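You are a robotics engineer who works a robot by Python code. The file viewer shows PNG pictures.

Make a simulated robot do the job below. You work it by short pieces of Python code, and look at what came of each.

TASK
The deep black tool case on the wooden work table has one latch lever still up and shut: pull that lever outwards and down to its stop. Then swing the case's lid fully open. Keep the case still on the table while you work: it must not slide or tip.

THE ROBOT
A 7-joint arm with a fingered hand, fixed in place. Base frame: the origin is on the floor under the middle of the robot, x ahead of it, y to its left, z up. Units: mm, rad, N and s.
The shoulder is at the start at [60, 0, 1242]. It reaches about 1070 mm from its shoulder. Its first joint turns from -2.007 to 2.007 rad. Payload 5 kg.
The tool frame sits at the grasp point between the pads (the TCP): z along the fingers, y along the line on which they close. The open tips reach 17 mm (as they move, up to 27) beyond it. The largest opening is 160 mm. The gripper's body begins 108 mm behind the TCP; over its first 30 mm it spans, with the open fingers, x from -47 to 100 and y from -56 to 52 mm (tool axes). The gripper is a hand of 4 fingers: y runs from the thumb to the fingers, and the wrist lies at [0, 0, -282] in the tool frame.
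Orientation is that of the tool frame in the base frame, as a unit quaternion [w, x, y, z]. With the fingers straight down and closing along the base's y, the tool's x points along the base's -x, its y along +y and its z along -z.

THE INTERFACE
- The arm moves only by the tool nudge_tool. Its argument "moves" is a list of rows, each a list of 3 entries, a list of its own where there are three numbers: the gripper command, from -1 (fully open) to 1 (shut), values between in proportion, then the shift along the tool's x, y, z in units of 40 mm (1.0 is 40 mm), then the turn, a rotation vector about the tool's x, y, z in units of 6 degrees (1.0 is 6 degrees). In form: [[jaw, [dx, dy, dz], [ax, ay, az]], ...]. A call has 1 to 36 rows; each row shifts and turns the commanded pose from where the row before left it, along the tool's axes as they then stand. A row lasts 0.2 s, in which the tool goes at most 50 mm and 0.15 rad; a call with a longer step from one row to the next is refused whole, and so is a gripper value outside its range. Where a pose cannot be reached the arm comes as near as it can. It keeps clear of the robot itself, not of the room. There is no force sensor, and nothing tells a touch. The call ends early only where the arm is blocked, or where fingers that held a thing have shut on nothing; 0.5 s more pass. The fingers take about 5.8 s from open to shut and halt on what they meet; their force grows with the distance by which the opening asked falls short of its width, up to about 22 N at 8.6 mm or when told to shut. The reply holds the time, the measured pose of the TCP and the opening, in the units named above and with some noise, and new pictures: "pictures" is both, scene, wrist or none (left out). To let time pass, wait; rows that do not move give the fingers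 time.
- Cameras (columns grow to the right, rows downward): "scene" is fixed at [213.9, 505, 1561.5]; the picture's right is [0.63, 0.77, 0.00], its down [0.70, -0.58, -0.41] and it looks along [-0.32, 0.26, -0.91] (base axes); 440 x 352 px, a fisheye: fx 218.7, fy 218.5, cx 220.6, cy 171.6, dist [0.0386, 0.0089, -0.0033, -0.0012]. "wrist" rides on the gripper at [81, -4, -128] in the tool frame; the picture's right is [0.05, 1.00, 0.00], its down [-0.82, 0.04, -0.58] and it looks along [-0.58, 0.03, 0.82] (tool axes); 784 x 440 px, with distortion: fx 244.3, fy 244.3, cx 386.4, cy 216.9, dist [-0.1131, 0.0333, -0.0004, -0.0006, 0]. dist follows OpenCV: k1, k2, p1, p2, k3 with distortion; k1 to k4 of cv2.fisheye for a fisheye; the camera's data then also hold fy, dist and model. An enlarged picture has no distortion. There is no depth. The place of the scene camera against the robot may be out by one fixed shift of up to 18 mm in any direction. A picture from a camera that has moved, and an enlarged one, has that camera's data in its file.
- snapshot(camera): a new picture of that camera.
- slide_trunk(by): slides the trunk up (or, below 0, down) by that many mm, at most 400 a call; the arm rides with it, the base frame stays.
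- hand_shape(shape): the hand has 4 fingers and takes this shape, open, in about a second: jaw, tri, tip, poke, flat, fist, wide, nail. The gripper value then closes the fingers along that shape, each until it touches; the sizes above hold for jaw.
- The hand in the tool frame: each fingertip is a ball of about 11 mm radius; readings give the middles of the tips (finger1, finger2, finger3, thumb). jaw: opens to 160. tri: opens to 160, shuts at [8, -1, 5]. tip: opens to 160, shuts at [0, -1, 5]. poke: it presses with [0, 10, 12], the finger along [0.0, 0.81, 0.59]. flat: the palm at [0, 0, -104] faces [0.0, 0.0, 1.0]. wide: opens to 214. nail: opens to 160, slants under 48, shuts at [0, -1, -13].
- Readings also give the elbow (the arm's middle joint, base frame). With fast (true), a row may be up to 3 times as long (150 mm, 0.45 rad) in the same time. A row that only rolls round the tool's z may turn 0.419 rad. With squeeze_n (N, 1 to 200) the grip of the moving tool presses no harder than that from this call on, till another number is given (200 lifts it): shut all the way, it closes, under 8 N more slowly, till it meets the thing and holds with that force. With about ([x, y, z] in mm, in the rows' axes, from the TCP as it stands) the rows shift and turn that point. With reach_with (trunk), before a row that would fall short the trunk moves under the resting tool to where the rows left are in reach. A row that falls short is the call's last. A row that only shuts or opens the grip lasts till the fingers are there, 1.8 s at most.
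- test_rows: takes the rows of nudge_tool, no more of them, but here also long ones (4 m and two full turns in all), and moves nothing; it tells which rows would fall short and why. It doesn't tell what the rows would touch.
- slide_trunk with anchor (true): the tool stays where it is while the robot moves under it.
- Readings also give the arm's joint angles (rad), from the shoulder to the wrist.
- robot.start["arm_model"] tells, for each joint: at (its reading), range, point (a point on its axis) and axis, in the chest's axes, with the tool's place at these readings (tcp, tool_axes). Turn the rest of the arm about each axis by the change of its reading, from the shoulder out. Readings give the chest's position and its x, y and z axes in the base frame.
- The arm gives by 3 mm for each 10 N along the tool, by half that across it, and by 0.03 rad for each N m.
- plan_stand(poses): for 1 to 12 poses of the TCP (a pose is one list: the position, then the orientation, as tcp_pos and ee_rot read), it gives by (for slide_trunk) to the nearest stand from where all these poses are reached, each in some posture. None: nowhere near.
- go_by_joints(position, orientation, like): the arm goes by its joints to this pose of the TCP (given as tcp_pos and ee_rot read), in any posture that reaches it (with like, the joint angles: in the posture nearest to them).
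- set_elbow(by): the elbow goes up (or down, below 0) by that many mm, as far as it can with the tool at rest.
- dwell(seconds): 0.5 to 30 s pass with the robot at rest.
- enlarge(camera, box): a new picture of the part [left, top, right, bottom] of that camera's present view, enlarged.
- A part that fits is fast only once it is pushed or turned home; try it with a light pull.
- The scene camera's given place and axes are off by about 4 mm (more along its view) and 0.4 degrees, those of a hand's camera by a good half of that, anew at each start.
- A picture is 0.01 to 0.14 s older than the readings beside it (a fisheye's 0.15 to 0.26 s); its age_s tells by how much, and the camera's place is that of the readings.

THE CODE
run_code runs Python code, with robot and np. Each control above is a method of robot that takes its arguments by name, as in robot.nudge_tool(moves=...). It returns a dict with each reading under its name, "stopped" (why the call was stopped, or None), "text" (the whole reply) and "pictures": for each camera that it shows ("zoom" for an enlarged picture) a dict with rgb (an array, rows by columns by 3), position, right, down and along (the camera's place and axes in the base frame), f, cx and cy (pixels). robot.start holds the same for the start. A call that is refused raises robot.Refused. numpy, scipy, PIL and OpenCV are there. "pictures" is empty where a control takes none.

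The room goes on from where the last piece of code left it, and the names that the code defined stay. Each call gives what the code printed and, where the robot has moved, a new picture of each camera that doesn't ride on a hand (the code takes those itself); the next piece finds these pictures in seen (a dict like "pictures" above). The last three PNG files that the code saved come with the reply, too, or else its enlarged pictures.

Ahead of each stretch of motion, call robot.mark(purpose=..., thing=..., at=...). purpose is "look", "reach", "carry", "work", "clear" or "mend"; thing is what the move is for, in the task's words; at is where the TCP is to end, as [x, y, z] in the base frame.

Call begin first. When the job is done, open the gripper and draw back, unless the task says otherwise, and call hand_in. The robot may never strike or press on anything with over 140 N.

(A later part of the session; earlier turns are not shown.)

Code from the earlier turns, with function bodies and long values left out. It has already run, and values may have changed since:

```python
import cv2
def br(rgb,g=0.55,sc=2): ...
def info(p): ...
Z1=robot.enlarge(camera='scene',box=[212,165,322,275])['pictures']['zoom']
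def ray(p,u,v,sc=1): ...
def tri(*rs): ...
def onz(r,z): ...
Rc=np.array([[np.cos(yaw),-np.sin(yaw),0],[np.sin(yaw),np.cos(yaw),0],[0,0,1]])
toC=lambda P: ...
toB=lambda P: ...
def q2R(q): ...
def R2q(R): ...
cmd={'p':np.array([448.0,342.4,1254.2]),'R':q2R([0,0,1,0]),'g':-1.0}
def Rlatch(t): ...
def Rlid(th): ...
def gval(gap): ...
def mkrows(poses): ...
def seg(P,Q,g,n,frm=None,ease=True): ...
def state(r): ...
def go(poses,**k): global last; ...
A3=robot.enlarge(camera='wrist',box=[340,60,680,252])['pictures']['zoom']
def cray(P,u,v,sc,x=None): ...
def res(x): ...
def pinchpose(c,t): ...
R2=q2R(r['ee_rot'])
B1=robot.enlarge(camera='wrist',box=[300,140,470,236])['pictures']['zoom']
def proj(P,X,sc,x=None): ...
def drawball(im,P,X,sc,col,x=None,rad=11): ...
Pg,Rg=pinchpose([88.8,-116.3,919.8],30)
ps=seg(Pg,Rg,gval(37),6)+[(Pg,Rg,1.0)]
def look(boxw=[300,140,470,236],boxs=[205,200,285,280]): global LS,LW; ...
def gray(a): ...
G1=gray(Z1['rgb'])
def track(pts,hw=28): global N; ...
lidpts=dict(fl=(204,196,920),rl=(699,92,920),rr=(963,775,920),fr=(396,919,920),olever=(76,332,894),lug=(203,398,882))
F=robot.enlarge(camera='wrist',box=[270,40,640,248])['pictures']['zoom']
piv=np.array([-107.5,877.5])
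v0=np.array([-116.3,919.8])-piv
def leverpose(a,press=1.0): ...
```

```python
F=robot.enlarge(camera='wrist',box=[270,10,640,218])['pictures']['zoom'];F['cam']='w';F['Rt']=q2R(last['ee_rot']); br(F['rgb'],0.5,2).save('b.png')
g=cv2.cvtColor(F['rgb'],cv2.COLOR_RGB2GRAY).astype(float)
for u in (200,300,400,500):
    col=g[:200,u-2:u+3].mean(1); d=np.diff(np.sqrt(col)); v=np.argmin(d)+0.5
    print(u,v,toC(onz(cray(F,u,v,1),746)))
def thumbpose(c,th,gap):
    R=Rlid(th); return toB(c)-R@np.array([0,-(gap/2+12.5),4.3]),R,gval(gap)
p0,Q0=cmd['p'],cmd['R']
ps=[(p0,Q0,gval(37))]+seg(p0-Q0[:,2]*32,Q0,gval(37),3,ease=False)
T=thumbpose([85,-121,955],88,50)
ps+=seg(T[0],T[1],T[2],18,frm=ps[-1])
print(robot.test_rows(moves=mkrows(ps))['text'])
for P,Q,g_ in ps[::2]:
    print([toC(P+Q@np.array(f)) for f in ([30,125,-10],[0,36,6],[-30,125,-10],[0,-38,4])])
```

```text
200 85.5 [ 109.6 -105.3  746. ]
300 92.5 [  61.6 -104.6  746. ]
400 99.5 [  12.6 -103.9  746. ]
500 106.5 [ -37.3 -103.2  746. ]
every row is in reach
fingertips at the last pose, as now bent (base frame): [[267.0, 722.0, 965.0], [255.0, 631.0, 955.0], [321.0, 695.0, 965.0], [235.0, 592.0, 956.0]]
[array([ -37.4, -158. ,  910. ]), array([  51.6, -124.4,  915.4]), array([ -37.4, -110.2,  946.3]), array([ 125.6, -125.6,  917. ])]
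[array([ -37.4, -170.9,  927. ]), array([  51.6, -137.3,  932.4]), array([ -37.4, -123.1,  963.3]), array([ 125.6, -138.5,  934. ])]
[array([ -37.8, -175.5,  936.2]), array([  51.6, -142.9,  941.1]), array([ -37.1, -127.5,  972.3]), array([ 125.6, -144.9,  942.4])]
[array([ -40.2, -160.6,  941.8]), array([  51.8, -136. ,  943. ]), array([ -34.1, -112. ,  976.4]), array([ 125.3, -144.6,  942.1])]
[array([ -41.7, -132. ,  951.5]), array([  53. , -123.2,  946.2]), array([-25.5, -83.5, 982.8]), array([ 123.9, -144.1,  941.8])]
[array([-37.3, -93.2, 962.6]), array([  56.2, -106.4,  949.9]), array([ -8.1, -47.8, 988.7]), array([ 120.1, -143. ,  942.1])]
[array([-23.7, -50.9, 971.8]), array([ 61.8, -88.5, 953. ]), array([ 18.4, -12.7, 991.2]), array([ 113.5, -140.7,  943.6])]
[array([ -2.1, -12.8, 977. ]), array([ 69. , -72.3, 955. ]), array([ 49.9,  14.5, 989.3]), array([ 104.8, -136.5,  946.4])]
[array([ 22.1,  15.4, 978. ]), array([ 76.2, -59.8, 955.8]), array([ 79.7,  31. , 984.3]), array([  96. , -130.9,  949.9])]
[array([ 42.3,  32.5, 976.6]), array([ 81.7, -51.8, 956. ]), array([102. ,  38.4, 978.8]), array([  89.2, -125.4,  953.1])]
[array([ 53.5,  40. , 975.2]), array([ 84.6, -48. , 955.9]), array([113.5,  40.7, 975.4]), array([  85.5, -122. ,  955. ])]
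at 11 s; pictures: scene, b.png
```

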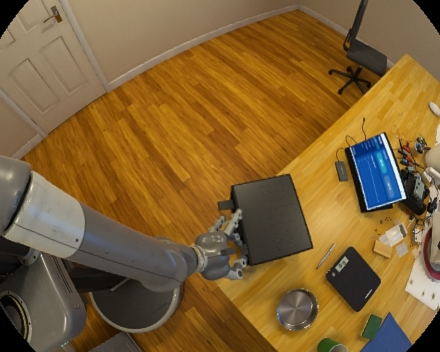

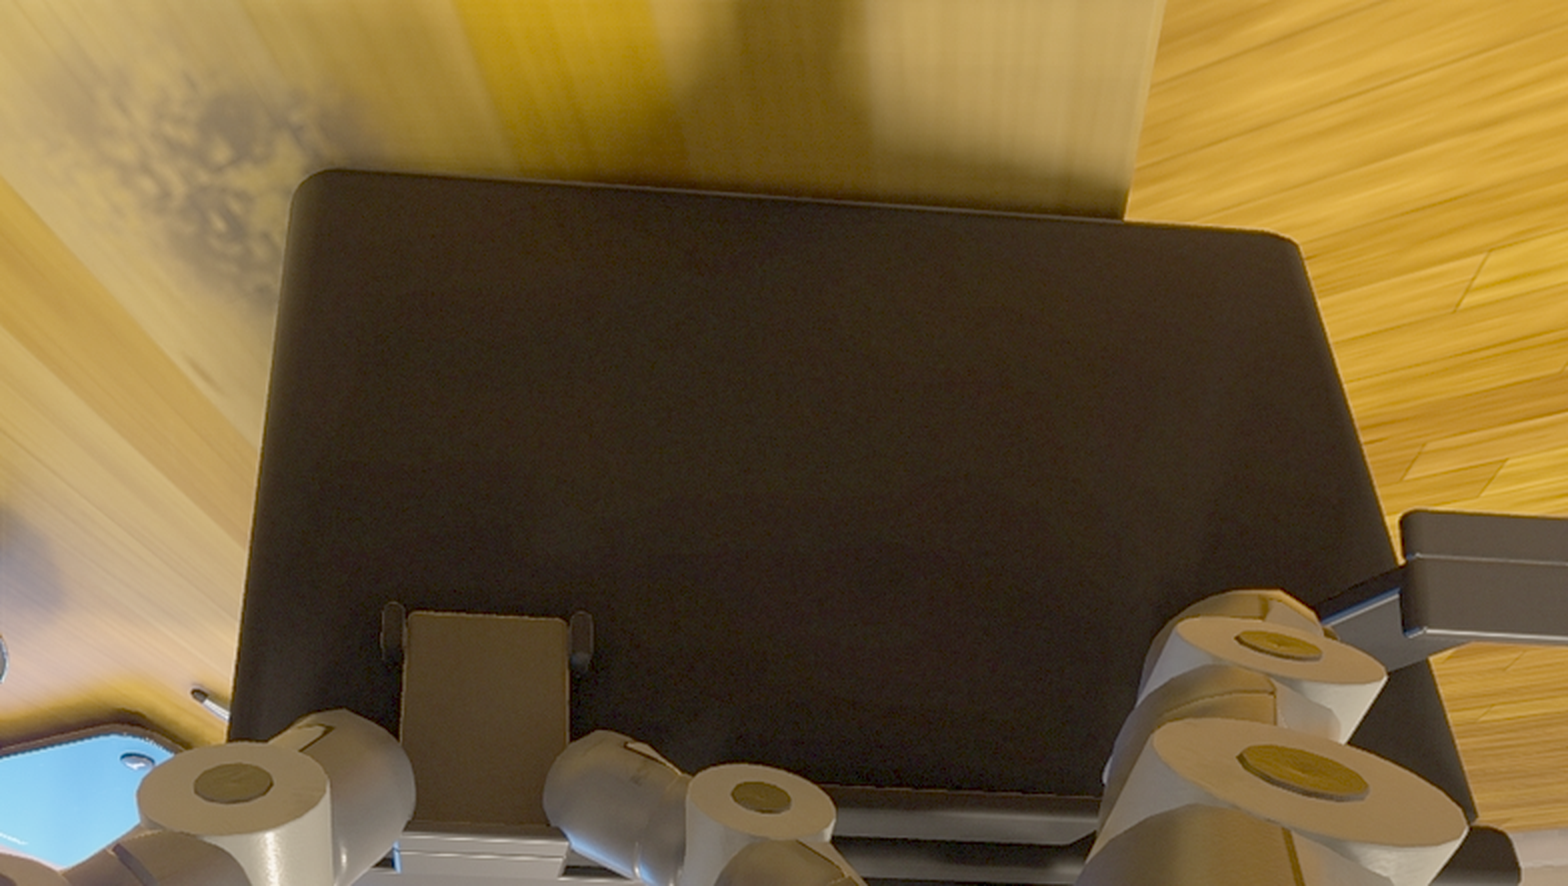

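```python
T=thumbpose([85,-120,948],88,50)
robot.mark(purpose='mend',thing='latch lever',at=T[0].tolist())
p0,Q0=cmd['p'],cmd['R']
ps=[(p0,Q0,gval(38))]+[(p0-Q0[:,2]*d-Rc[:,0]*dx,Q0,gval(g_)) for d,dx,g_ in ((5,1,38),(16,2.5,38),(28,3,50),(36,3,50))]
ps+=seg(T[0],T[1],T[2],18,frm=ps[-1])
r=go(ps,squeeze_n=200)
look(boxw=[270,140,470,252],boxs=[205,192,285,272]); track(lidpts)
```

```text
t 18.0 stopped None tcpC [ 84.7 -81.3 953.4] err [-0.3  1.4 -0.2] rot err deg [-0.  0. -0.] gap 49.6
tips tool [[30.4, 124.9, -15.2], [-0.3, 35.2, 6.4], [-30.0, 125.2, -15.0], [-0.1, -37.0, 3.8]]
tips C [array([ 54.2,  43. , 973. ]), array([ 85. , -45.9, 948.2]), array([114.6,  43.3, 972.8]), array([  84.8, -118.2,  948.3])]
q [-1.583, 0.892, -0.456, 1.475, 0.202, 0.986, -0.386] elbow [73.5, 322.7, 1458.7]
fl [-108.3  -96.8  920. ] moved [-1.5 -1.4  0. ] 0.99
rl [-107.4   88.   920. ] moved [ 0.9 -1.5  0. ] 1.0
rr [130.6  87.  920. ] moved [  3.  -14.3   0. ] 0.72
fr [130.8 -97.6 920. ] moved [-1.3 -4.7  0. ] 0.67
olever [ -77.3 -150.3  894. ] moved [ 1.8 12.8  0. ] 0.65
lug [ -46.8 -110.5  882. ] moved [-7.8 -4.7  0. ] 0.3
at 18 s; pictures: scene, a.png, b.png
```

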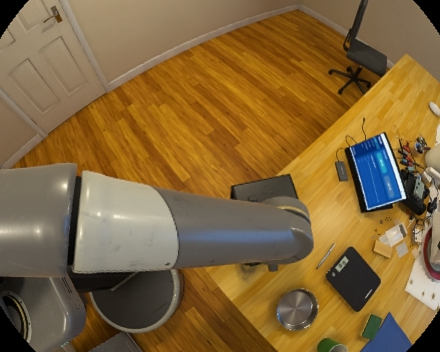

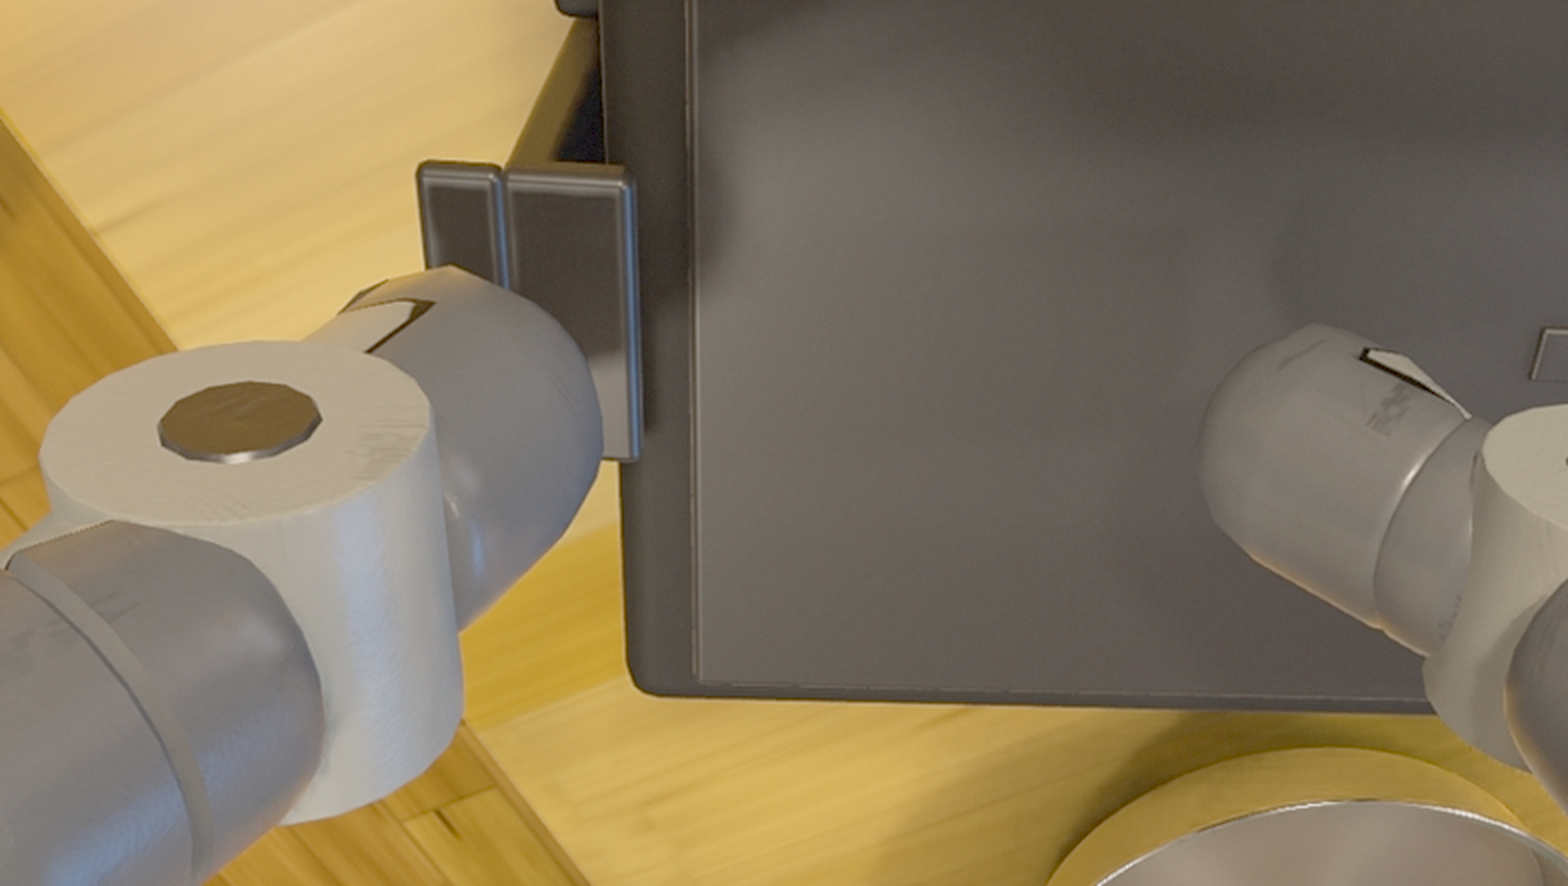

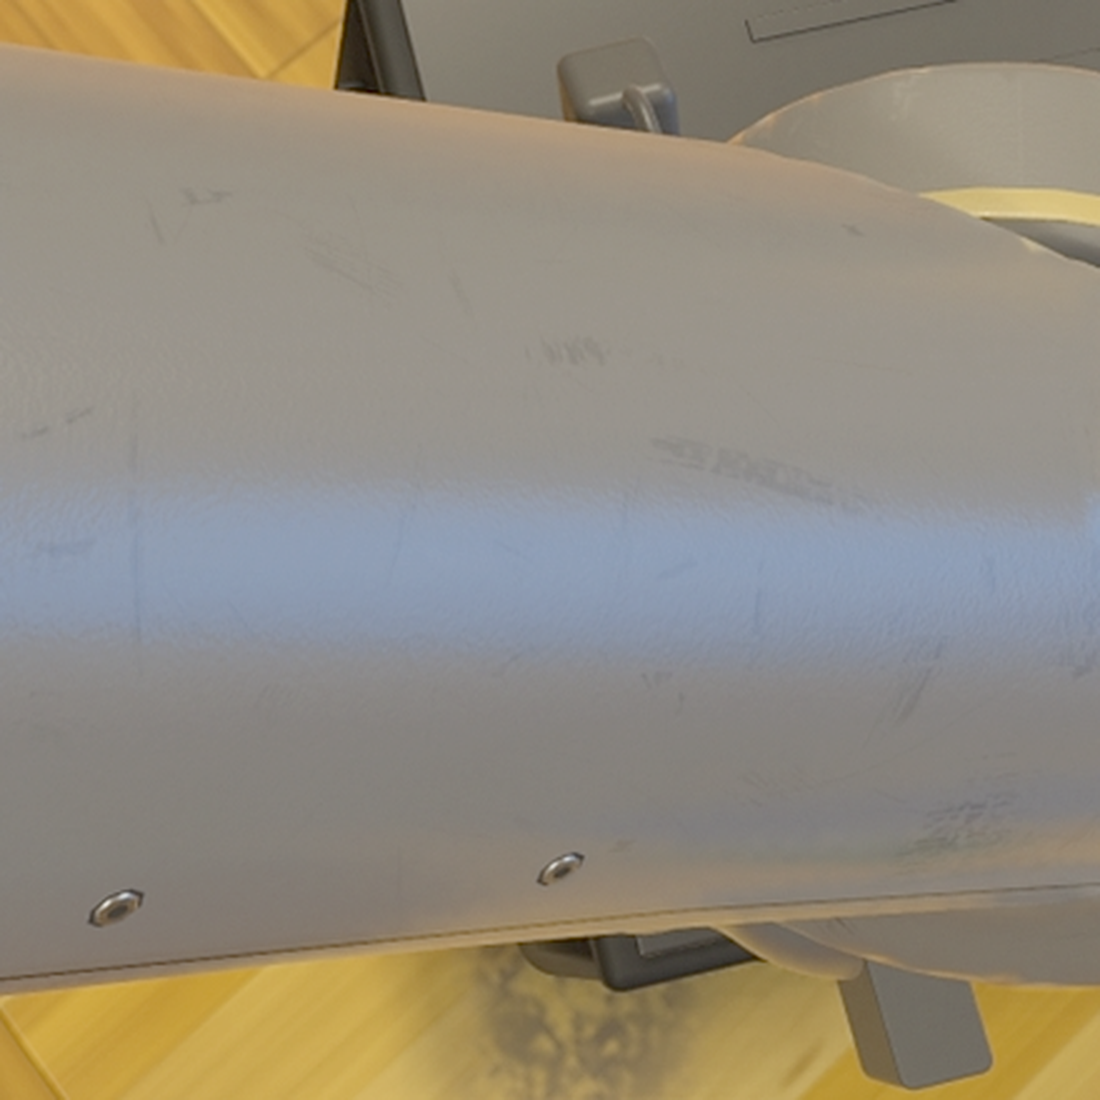

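```python
for n,(u,v,z) in dict(lipL=(424,177,922),midL=(503,180,922),hookL=(627,184,922),hookR=(634,457,922),fr=(699,681,920.3),plate=(693,200,920.3),lidfront=(604,100,912),lidfront2=(622,600,912)).items():
    print(n,toC(onz(cray(LW,u,v,2),z)))
```

```text
lipL [  71.8 -123.5  922. ]
midL [  71.9 -116.6  922. ]
hookL [  71.9 -105.6  922. ]
hookR [ 100.4 -106.2  922. ]
fr [ 129.7 -100.5  920.3]
plate [ 74.  -99.9 920.3]
lidfront [  68.  -108.4  912. ]
lidfront2 [ 124.9 -109.3  912. ]
at 18 s; pictures: none, as the robot has not moved
```

```python
T=thumbpose([86,-118.5,929.5],92,50)
robot.mark(purpose='work',thing='latch lever',at=T[0].tolist())
T1=thumbpose([86,-118.5,939],92,50)
ps=seg(*T1,3,ease=False); ps+=seg(*T,5,frm=ps[-1],ease=False)
r=go(ps)
lp2={k:lidpts[k] for k in('fl','rl')}
def lookw(box,name='a.png',sc=2,g=0.5):
    global LW
    LW=robot.enlarge(camera='wrist',box=box)['pictures']['zoom']; LW['cam']='w'; LW['Rt']=q2R(last['ee_rot']); br(LW['rgb'],g,sc).save(name); return LW
lookw([270,140,470,252]); track(lp2)
```

```text
t 20.1 stopped None tcpC [ 85.9 -79.5 942. ] err [-0.1  1.4  9.5] rot err deg [-0.5  0.2  0.2] gap 50.8
tips tool [[30.4, 124.9, -15.2], [-0.3, 34.2, 4.4], [-30.0, 125.2, -15.0], [0.0, -37.8, 4.2]]
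tips C [array([ 56. ,  45.9, 954.1]), array([ 86.3, -45.4, 936.7]), array([116.4,  46. , 953.7]), array([  85.8, -117.4,  938.8])]
q [-1.564, 0.962, -0.468, 1.381, 0.187, 1.101, -0.426] elbow [79.8, 336.2, 1437.0]
fl [-108.3  -96.8  920. ] moved [-1.5 -1.4  0. ] 0.99
rl [-107.4   88.   920. ] moved [ 0.9 -1.5  0. ] 1.0
at 20 s; pictures: scene, a.png
```

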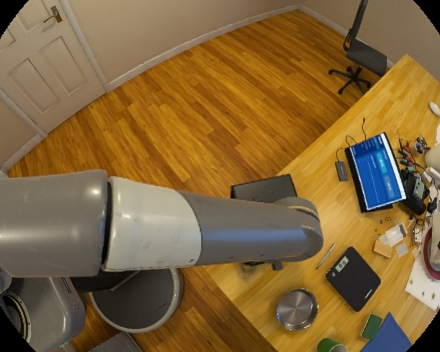

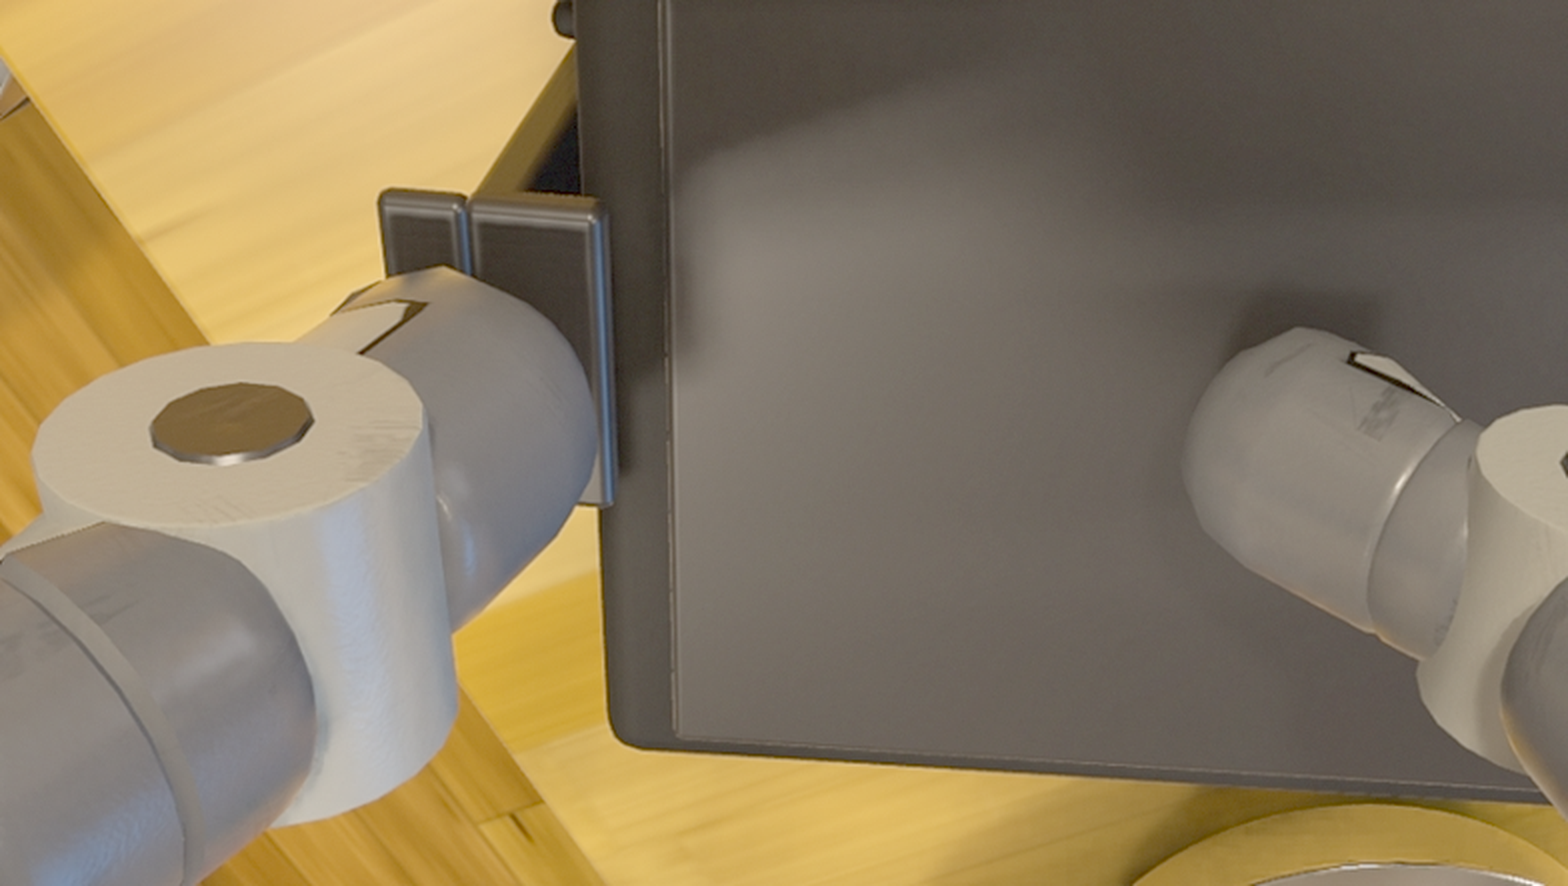

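```python
def tipsof(gap): return np.array([0,gap/2+10.3,6.0]),np.array([0,-(gap/2+12.5),4.3])
f_,t_=tipsof(50)
FC=toC(cmd['p']+cmd['R']@f_); TC0=toC(cmd['p']+cmd['R']@t_); print(FC,TC0)
def twopose(Fc,Tc):
    d=np.array(Fc)-np.array(Tc); L=np.hypot(d[1],d[2]); gap=np.sqrt(L*L-1.7**2)-22.8
    th=90-np.degrees(np.arctan2(d[2],d[1]))-np.degrees(np.arcsin(1.7/L))
    return thumbpose(Tc,th,gap),th,gap
def rot2(v,a):
    a=np.radians(a); return np.array([v[0]*np.cos(a)-v[1]*np.sin(a), v[0]*np.sin(a)+v[1]*np.cos(a)])
def thumbdelta(a):
    s=-4+12*np.radians(a); return rot2([s,45+12],a)-np.array([-4,57.])
ps=[]
for a in (4.3,8.6,12.9,17.2):
    d=thumbdelta(a); T,th,gap=twopose(FC,TC0+np.array([0,d[0],d[1]])); ps.append(T); print(a,d,th,gap)
robot.mark(purpose='work',thing='latch lever',at=ps[-1][0].tolist())
r=go(ps)
lookw([250,140,470,264]); track(lp2)
```

```text
[ 86.  -45.8 925.3] [  86.  -118.5  929.5]
4.3 [-3.4 -0.4] 91.61623080144544 53.339035098697764
8.6 [-6.7 -1. ] 91.1325971271016 56.64305871915441
12.9 [-10.   -1.7] 90.56202867355842 59.90769876271793
17.2 [-13.2  -2.7] 89.91527281920956 63.12911925577798
t 21.5 stopped None tcpC [ 85.9 -87.1 939.3] err [-0.1  0.6  8.1] rot err deg [-1.2  0.2  0.2] gap 63.2
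tips tool [[30.4, 124.9, -15.2], [0.6, 41.2, 5.9], [-30.0, 125.2, -15.0], [0.3, -45.1, 4.3]]
tips C [array([ 55.9,  37.5, 957.3]), array([ 85.4, -45.8, 934.3]), array([116.3,  37.6, 956.9]), array([  85.4, -132.1,  934. ])]
q [-1.587, 0.918, -0.466, 1.475, 0.232, 0.986, -0.408] elbow [74.9, 328.3, 1449.2]
fl [-108.3  -96.8  920. ] moved [-1.5 -1.4  0. ] 0.99
rl [-107.4   88.   920. ] moved [ 0.9 -1.5  0. ] 1.0
at 21 s; pictures: scene, a.png
```

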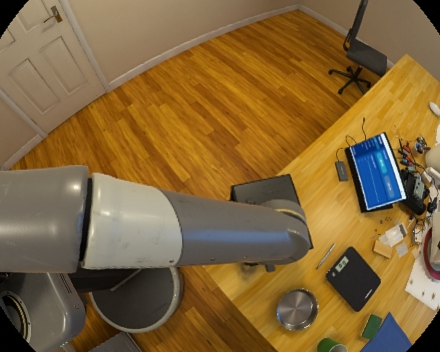

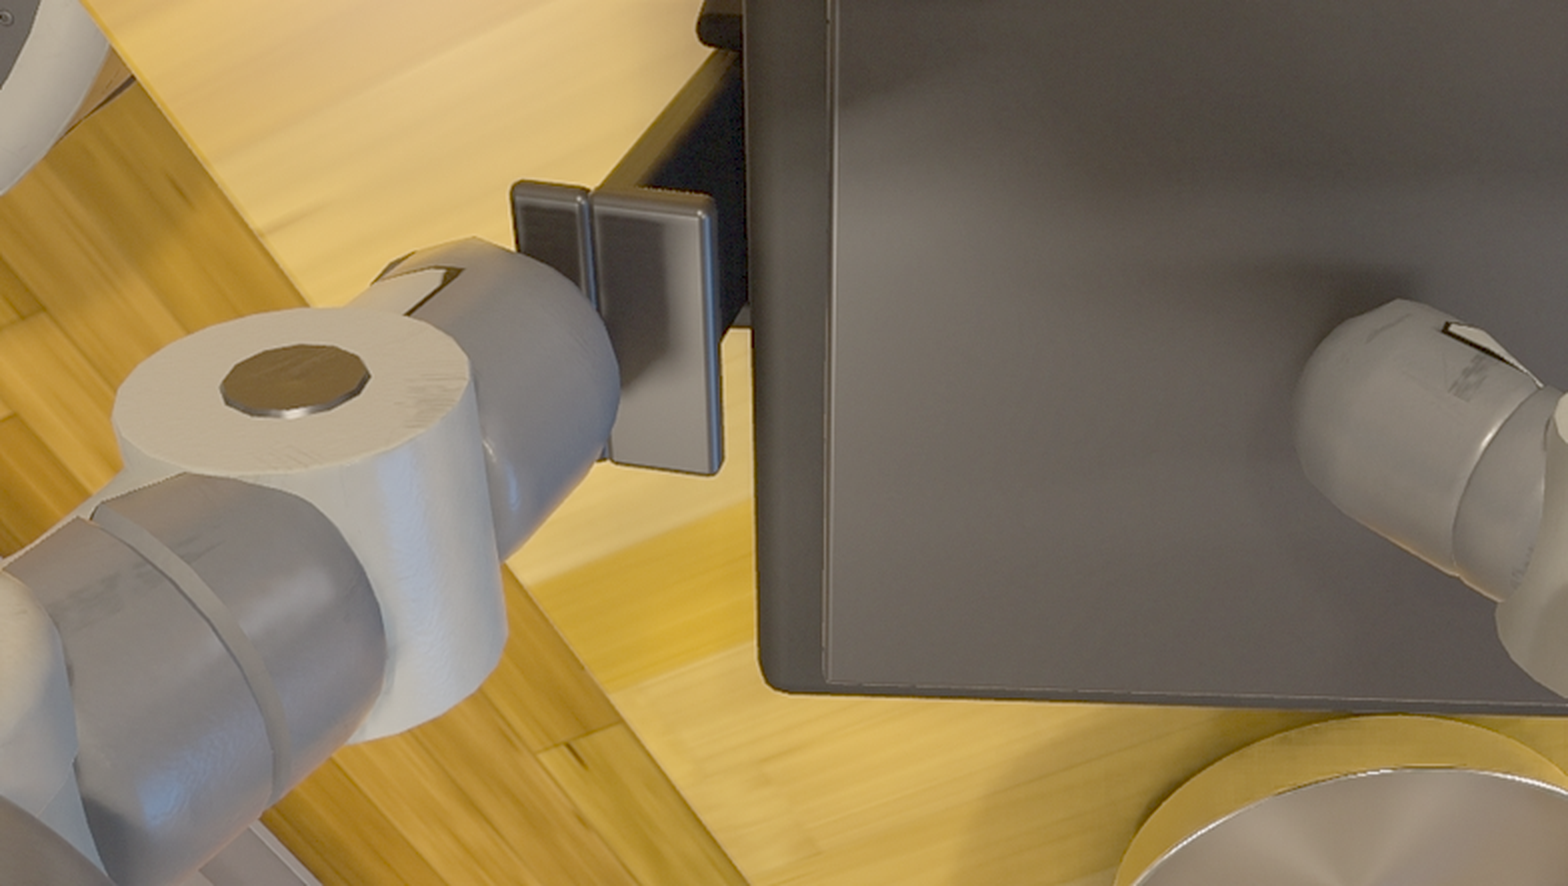

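```python
def onx(r,x):
    o,d=r; o=toC(o); d=Rc.T@d; return o+d*(x-o[0])/d[0]
for n,(u,v,x) in dict(lipL=(518,198,71.9),midL=(590,202,71.9),hookL=(706,212,71.9),hookR=(714,471,100.6),midR=(608,461,100.6),fr=(828,680,129.7)).items():
    print(n,onx(cray(LW,u,v,2),x),toC(onz(cray(LW,u,v,2),921)))
```

```text
lipL [  71.9 -129.4  919.4] [  71.2 -129.1  921. ]
midL [  71.9 -122.7  919.8] [  71.4 -122.4  921. ]
hookL [  71.9 -111.7  921.2] [  72.  -111.7  921. ]
hookR [ 100.6 -112.2  921.4] [ 100.8 -112.3  921. ]
midR [ 100.6 -123.3  920. ] [  99.9 -123.1  921. ]
fr [ 129.7 -100.7  919.8] [ 128.7 -100.7  921. ]
at 21 s; pictures: none, as the robot has not moved
```

```python
f_,t_=tipsof(63.13)
FC=toC(cmd['p']+cmd['R']@f_)+[0,0,1.5]; TC0=toC(cmd['p']+cmd['R']@t_)+[0,0,-3.5]; print(FC,TC0)
def thumbdelta(a,a0=9.5,s0=-9.5,rho=13):
    s=s0+rho*np.radians(a-a0)*0.75; return rot2([s,45+rho],a)-rot2([s0,45+rho],a0)
ps=[]
for a in (9.5,14,18.5,23,27.5):
    d=thumbdelta(a); T,th,gap=twopose(FC,TC0+np.array([0,d[0],d[1]])); ps.append(T); print(a,d,th,gap)
ps[0]=(ps[0][0],ps[0][1],cmd['g'])
ps=seg(*ps[0],2,ease=False)+ps[1:]
robot.mark(purpose='work',thing='latch lever',at=ps[-1][0].tolist())
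r=go(ps); gapnow=gap
lookw([250,140,470,264]); track(lp2)
```

```text
[ 86.  -45.8 926.8] [  86.  -131.7  923.3]
9.5 [0. 0.] 86.58354113415359 63.1839265426936
14 [-3.6 -1.5] 85.77964456606836 66.81409894732478
18.5 [-7.  -3.2] 84.89968775563085 70.36806955832824
23 [-10.4  -5.1] 83.95377717830704 73.84100894216864
27.5 [-13.5  -7.2] 82.95034368767439 77.22856694913847
t 23.2 stopped None tcpC [ 84.4 -98.2 935. ] err [-1.6 -3.1  8.3] rot err deg [ 0.4 -0.2  0.2] gap 63.1
tips tool [[30.4, 106.5, -2.5], [0.5, 33.9, 4.4], [-30.1, 107.5, -0.8], [0.4, -48.4, 3.0]]
tips C [array([ 54.4,   7.4, 949.7]), array([ 84. , -64. , 934.5]), array([114.9,   8.4, 948.3]), array([  83.8, -145.9,  926.4])]
q [-1.62, 0.862, -0.459, 1.614, 0.314, 0.782, -0.375] elbow [61.4, 318.9, 1466.6]
fl [-108.3  -96.8  920. ] moved [-1.1 -1.5  0. ] 0.99
rl [-107.4   88.   920. ] moved [ 0.9 -1.5  0. ] 1.0
at 24 s; pictures: scene, a.png
```

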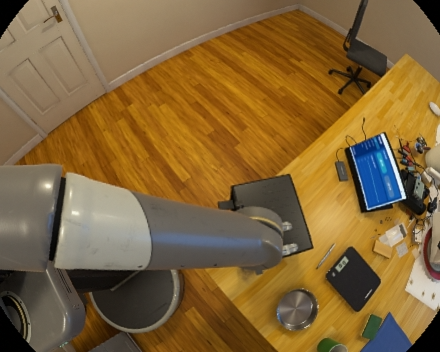

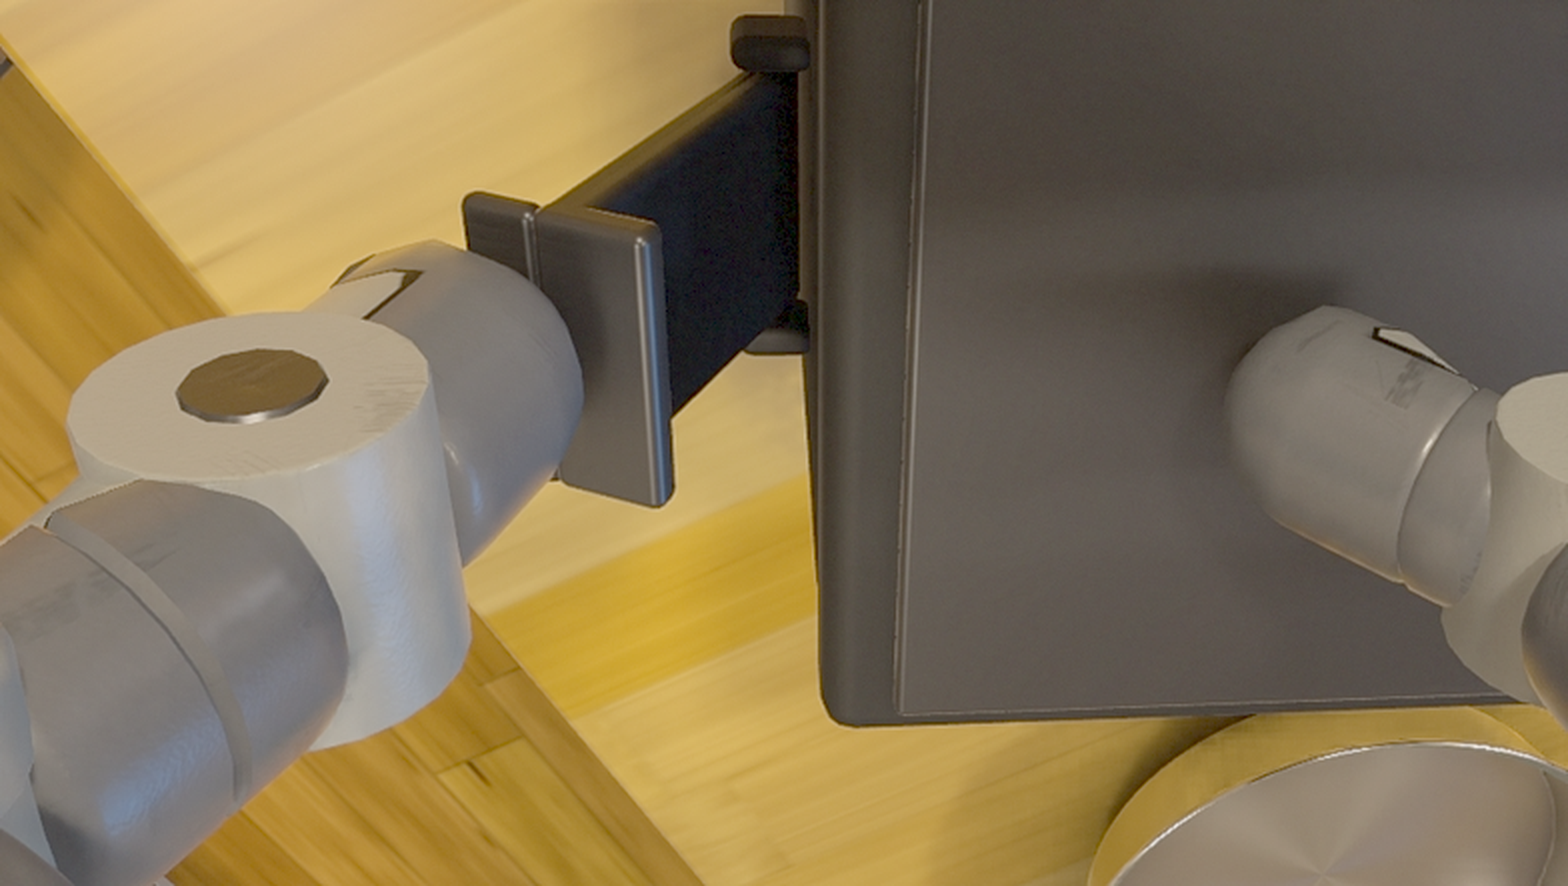

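```python
s=robot.snapshot(camera='wrist'); print(s['text']); print(last['text'])
for n,(u,v,x) in dict(lipL=(468,207,71.9),midL=(529,217,71.9),hookL=(641,241,71.9),hookR=(657,503,100.6),midR=(560,481,100.6),fr=(902,712,129.7),lugL=(738,62,70)).items():
    print(n,onx(cray(LW,u,v,2),x),toC(onz(cray(LW,u,v,2),921)))
br(s['pictures']['wrist']['rgb'],0.6,2).save('b.png')
```

```text
taken
t: 23.2
tcp_pos: [238.2, 599.1, 935.0]
ee_rot: [0.015, 0.234, 0.971, 0.056]
finger_gap: 63.1
shape: tip
fingertips: [[30.4, 106.5, -2.5], [0.5, 33.9, 4.4], [-30.1, 107.5, -0.8], [0.4, -48.4, 3.0]]
joint angles: [-1.62, 0.862, -0.459, 1.614, 0.314, 0.782, -0.375]
elbow: [61.4, 318.9, 1466.6]
joints allow a turn about the tool's z of: [1.571, -3.491]
trunk travel left (down, up): [-851.0, 139.0]
chest position: [-0.5, -1.3, 1241.5]
chest axes: [[1.0, 0.0, 0.0006], [0.0, 1.0, 0.0015], [-0.0006, -0.0015, 1.0]]
lipL [  71.9 -140.6  911.1] [  67.5 -138.9  921. ]
midL [  71.9 -134.8  913.5] [  68.5 -133.8  921. ]
hookL [  71.9 -124.4  918.9] [  70.9 -124.2  921. ]
hookR [ 100.6 -124.9  919. ] [  99.3 -124.7  921. ]
midR [ 100.6 -134.8  914.5] [  96.3 -133.9  921. ]
fr [129.7 -99.6 919.5] [128.4 -99.7 921. ]
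lugL [  70.  -115.4  877.6] [  54.5 -115.   921. ]
at 24 s; pictures: b.png
```

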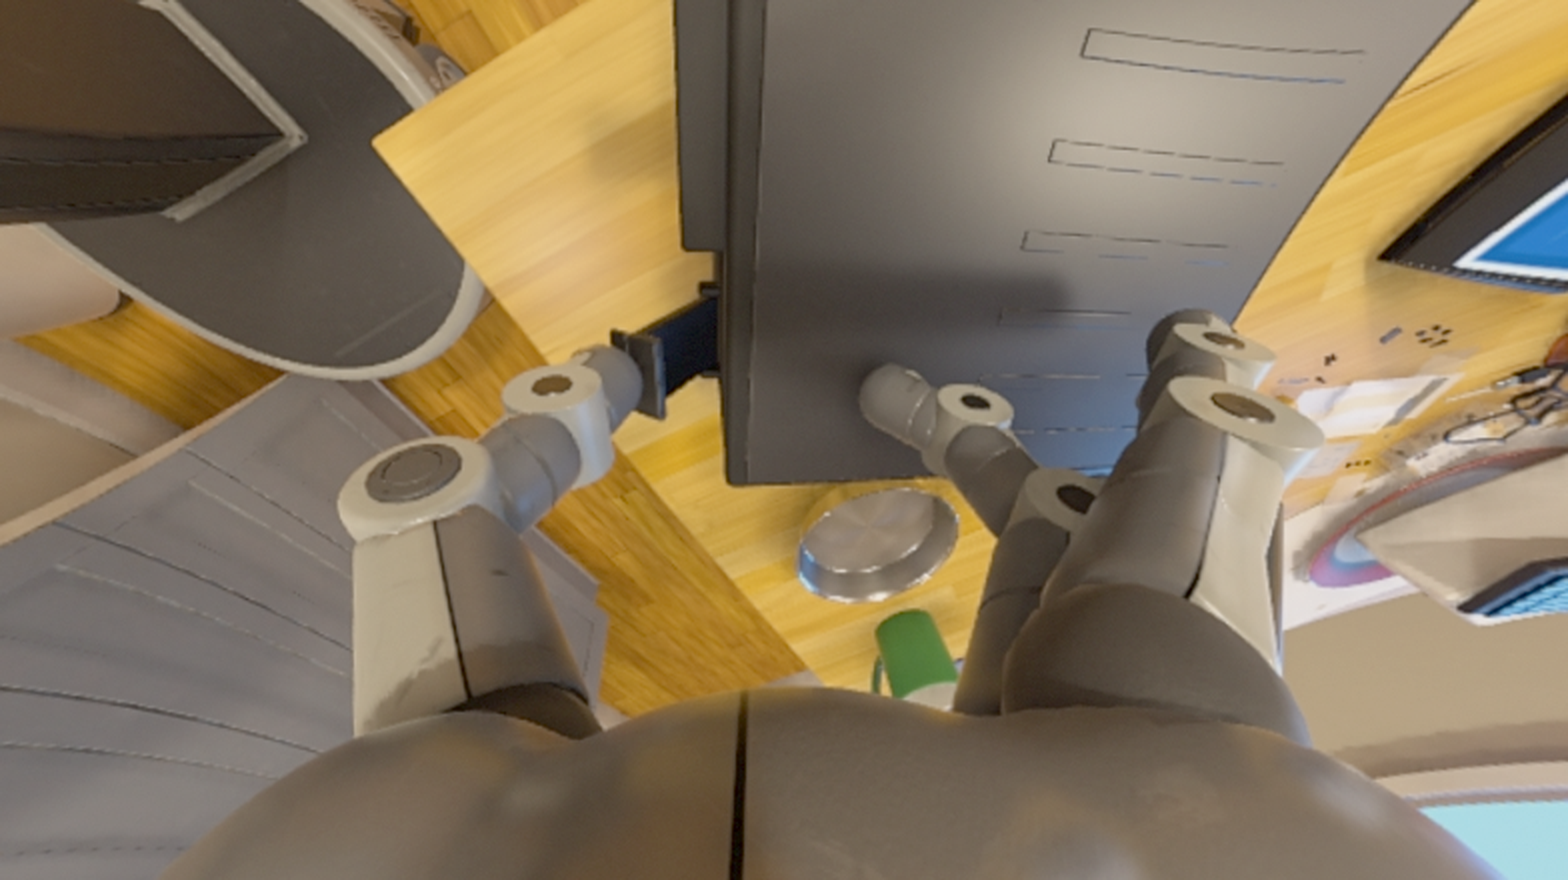

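```python
t=robot.test_rows(moves=[[cmd['g'],[0,0,0],[0,0,0]]]); print(t['text']); print(t.keys())
import re,ast
tp=ast.literal_eval(re.search(r'\(base frame\): (.*)',t['text']).group(1))
for f in tp: print(toC(f), cmd['R'].T@(np.array(f)-cmd['p']), q2R(last['ee_rot']).T@(np.array(f)-last['tcp_pos']))
```

```text
every row is in reach
fingertips at the last pose, as now bent (base frame): [[267.0, 720.0, 952.0], [259.0, 637.0, 927.0], [321.0, 693.0, 952.0], [217.0, 555.0, 916.0]]
dict_keys(['stopped', 'text', 'every row is in reach', 'fingertips at the last pose, as now bent (base frame)', 'pictures'])
[ 55.4  22.7 952. ] [ 30.6 120.  -10.6] [ 29.4 121.9  -3. ]
[ 85.8 -55.  927. ] [ 0.2 39.9  4.6] [-1.2 42.  12.9]
[115.8  23.  952. ] [-29.8 120.3 -10.6] [-31.  122.5  -2.8]
[  85.4 -147.1  916. ] [  0.6 -52.9   4.2] [ -1.2 -50.8  13.2]
at 24 s; pictures: scene
```

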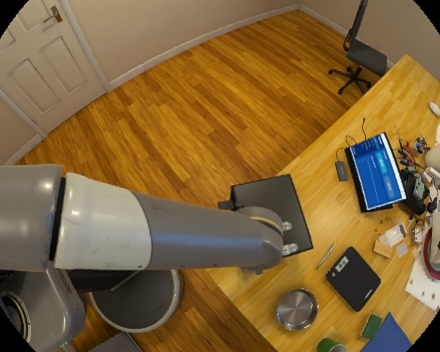

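```python
def camRt(P):
    A=np.column_stack([P['right'],P['down'],P['along']]); B=np.column_stack([B1['right'],B1['down'],B1['along']])
    return A@B.T@B1['Rt']
def tipsnow():
    t=robot.test_rows(moves=[[cmd['g'],[0,0,0],[0,0,0]]])
    return [cmd['R'].T@(np.array(f)-cmd['p']) for f in t['fingertips at the last pose, as now bent (base frame)']]
lookw([250,140,470,264]); LW['Rt']=camRt(LW); track(lp2)
camoff=R2.T@(B1['position']-toB([84.1,-131.9,946.3]))
tcp=LW['position']-LW['Rt']@camoff; print(toC(tcp),toC(cmd['p']))
tn=tipsnow(); print(tn,[toC(tcp+LW['Rt']@f) for f in tn])
br(N['rgb'],0.55,2).save('b.png')
```

```text
fl [-108.3  -96.8  920. ] moved [-1.1 -1.5  0. ] 0.99
rl [-107.4   88.   920. ] moved [ 0.9 -1.5  0. ] 1.0
[ 85.7 -96.3 933.2] [ 86.  -95.1 926.7]
[array([ 30.6, 120. , -10.6]), array([ 0.2, 39.9,  4.6]), array([-29.8, 120.3, -10.6]), array([  0.6, -52.9,   4.2])] [array([ 55.4,  21.5, 959. ]), array([ 85.7, -56.1, 933.7]), array([115.8,  21.6, 959.2]), array([  85.1, -148.2,  922.2])]
at 24 s; pictures: scene, a.png, b.png
```

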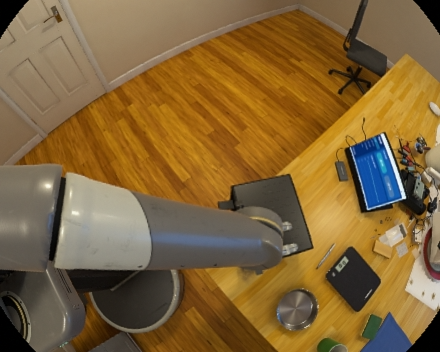

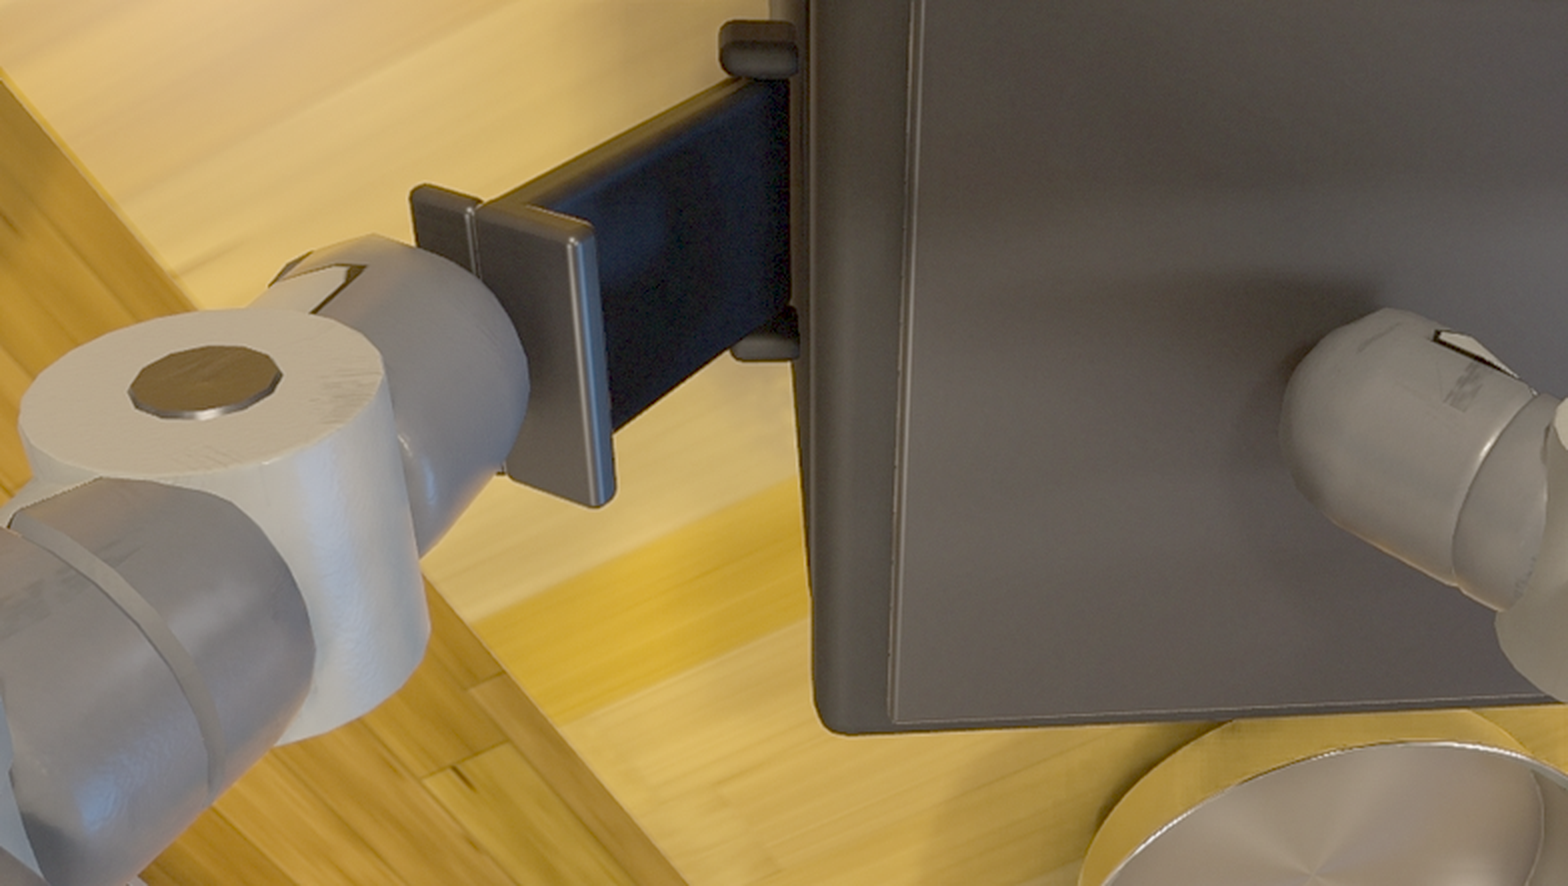

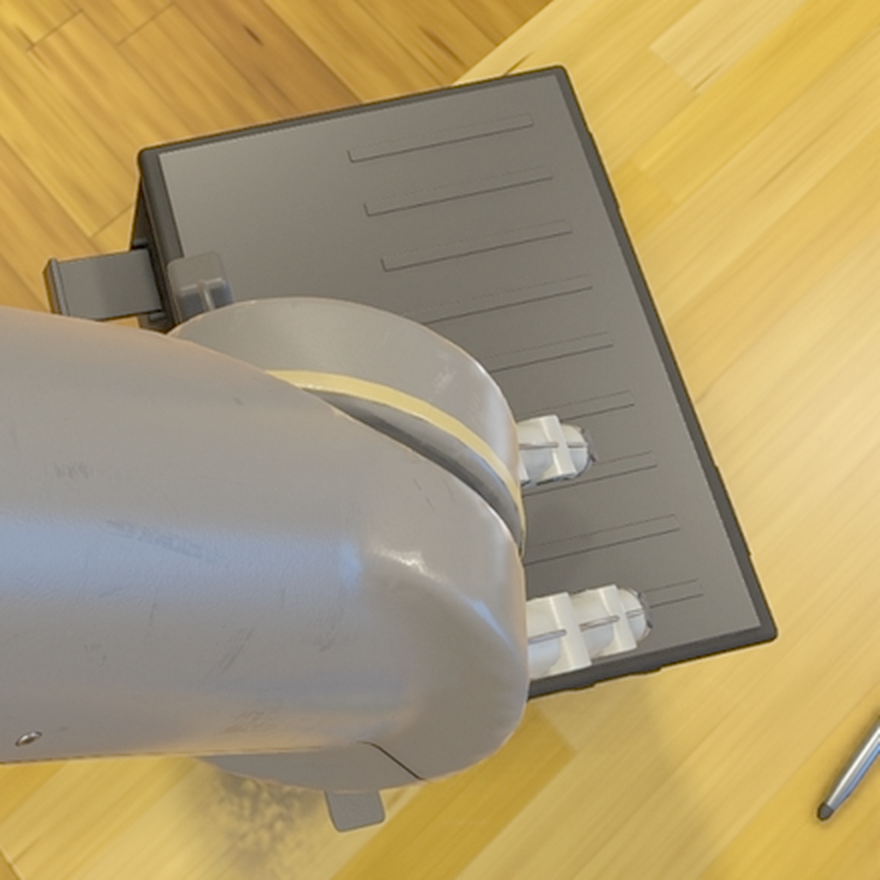

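```python
piv=np.array([-113.5,877.5])
def arcpose(psi,rad,Fy,Fz):
    c=piv+rot2([0,rad],psi); return twopose([86,Fy,Fz],[86,c[0],c[1]])
ps=[]
for psi,rad,Fy,Fz in ((45,51,-47,927.5),(51,52,-48.5,928),(57,52.7,-50,928.5),(63,53,-51,928.5)):
    T,th,gap=arcpose(psi,rad,Fy,Fz); ps.append(T); print(psi,th,gap)
robot.mark(purpose='work',thing='latch lever',at=arcpose(84,53.5,-55,928.5)[0][0].tolist())
r=go(ps)
lookw([220,130,490,282]); LW['Rt']=camRt(LW); track(lp2)
```

```text
45 81.32020344588842 80.69116248616093
51 79.51717840443443 84.08627603979556
57 77.41722032093544 87.16879364338847
63 75.34383336427291 90.16904700472578
t 25.3 stopped None tcpC [  85.  -106.4  923.5] err [-1.  -0.3  3.2] rot err deg [-0.2  0.1  0.2] gap 96.8
tips tool [[29.9, 124.2, -15.2], [-0.5, 60.9, 6.2], [-29.3, 121.8, -11.4], [0.0, -59.2, 3.6]]
tips C [array([ 55.5,   9.8, 970.1]), array([ 85.7, -45.9, 933.1]), array([114.7,   8.3, 965.7]), array([  84.8, -162.7,  904.8])]
q [-1.613, 0.791, -0.394, 1.798, 0.468, 0.454, -0.367] elbow [61.1, 299.8, 1486.3]
fl [-108.3  -96.8  920. ] moved [-1.1 -1.5  0. ] 0.99
rl [-107.4   88.   920. ] moved [ 0.9 -1.5  0. ] 1.0
at 25 s; pictures: scene, a.png
```

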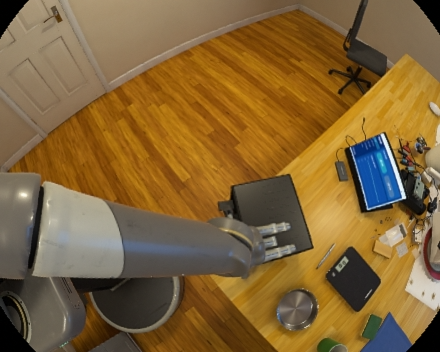

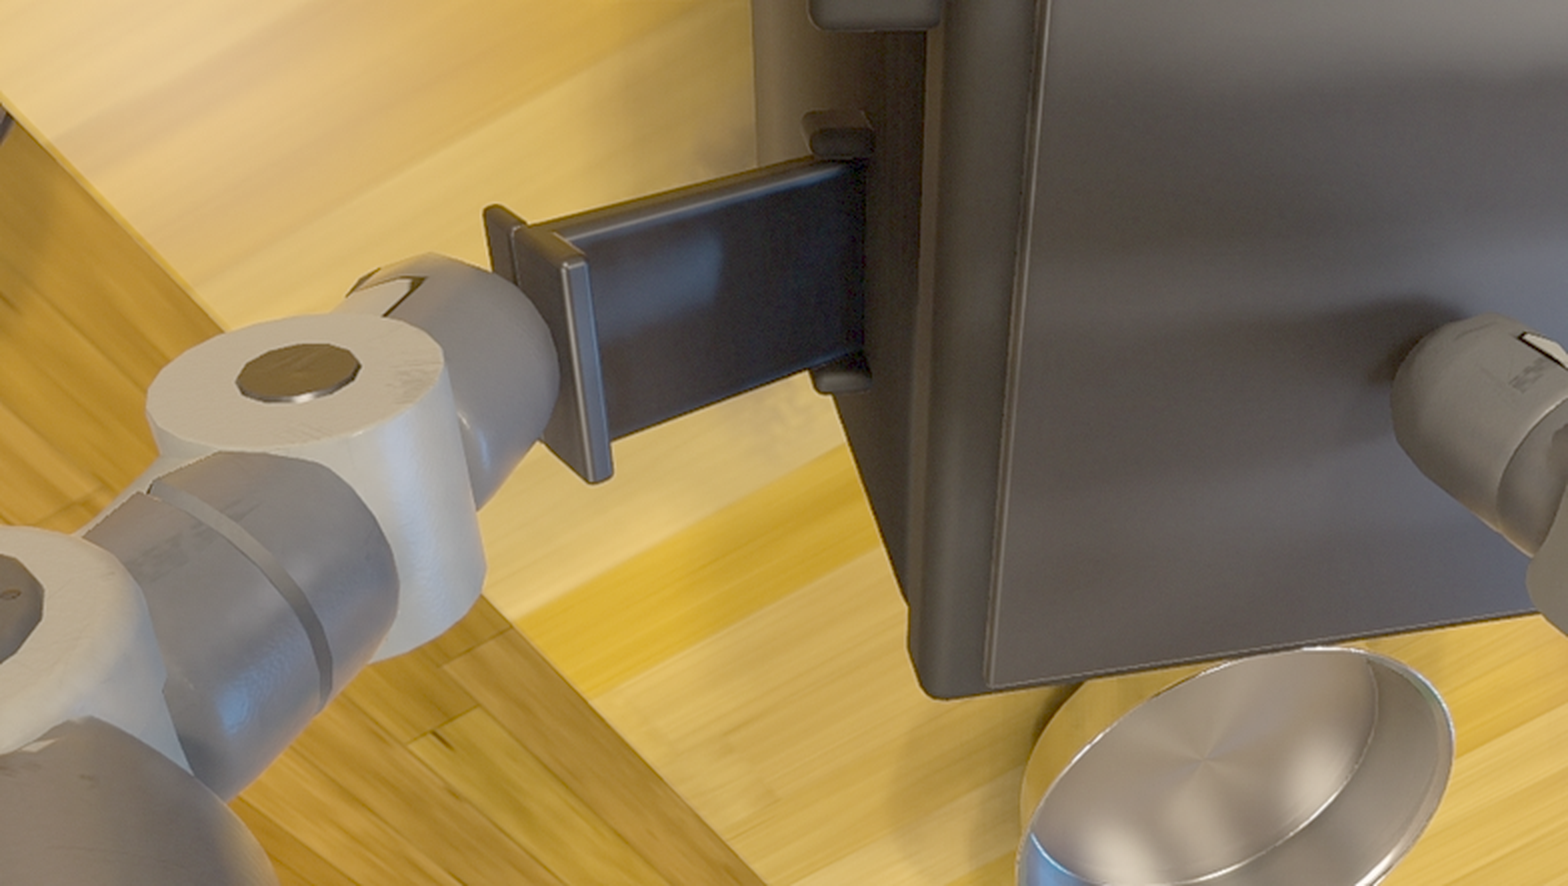

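```python
for n,(u,v,x) in dict(lipL=(487,217,71.9),midL=(514,236,71.9),hookL=(565,267,71.9),hookR=(592,480,100.6),fr=(992,684,129.7)).items():
    print(n,onx(cray(LW,u,v,2),x))
lookw([220,130,490,282]); LW['Rt']=camRt(LW)
tcp=LW['position']-LW['Rt']@camoff; print(toC(tcp),toC(cmd['p']))
tn=tipsnow(); print(tn,[toC(tcp+LW['Rt']@f) for f in tn])
```

```text
lipL [  71.9 -156.9  885.6]
midL [  71.9 -153.8  891.7]
hookL [  71.9 -148.3  901.2]
hookR [ 100.6 -148.8  901.3]
fr [ 129.7 -100.2  917.9]
[  84.9 -107.1  922.8] [  86.  -106.1  920.3]
[array([ 31. , 124. , -14.8]), array([ 0.7, 61.4,  6. ]), array([-29. , 122.1, -11.2]), array([  0.9, -58.8,   4.6])] [array([ 54.5,   8.9, 969.4]), array([ 84.4, -46.2, 932.9]), array([114.4,   7.8, 965.1]), array([  83.8, -162.7,  903.1])]
at 25 s; pictures: scene, a.png
```

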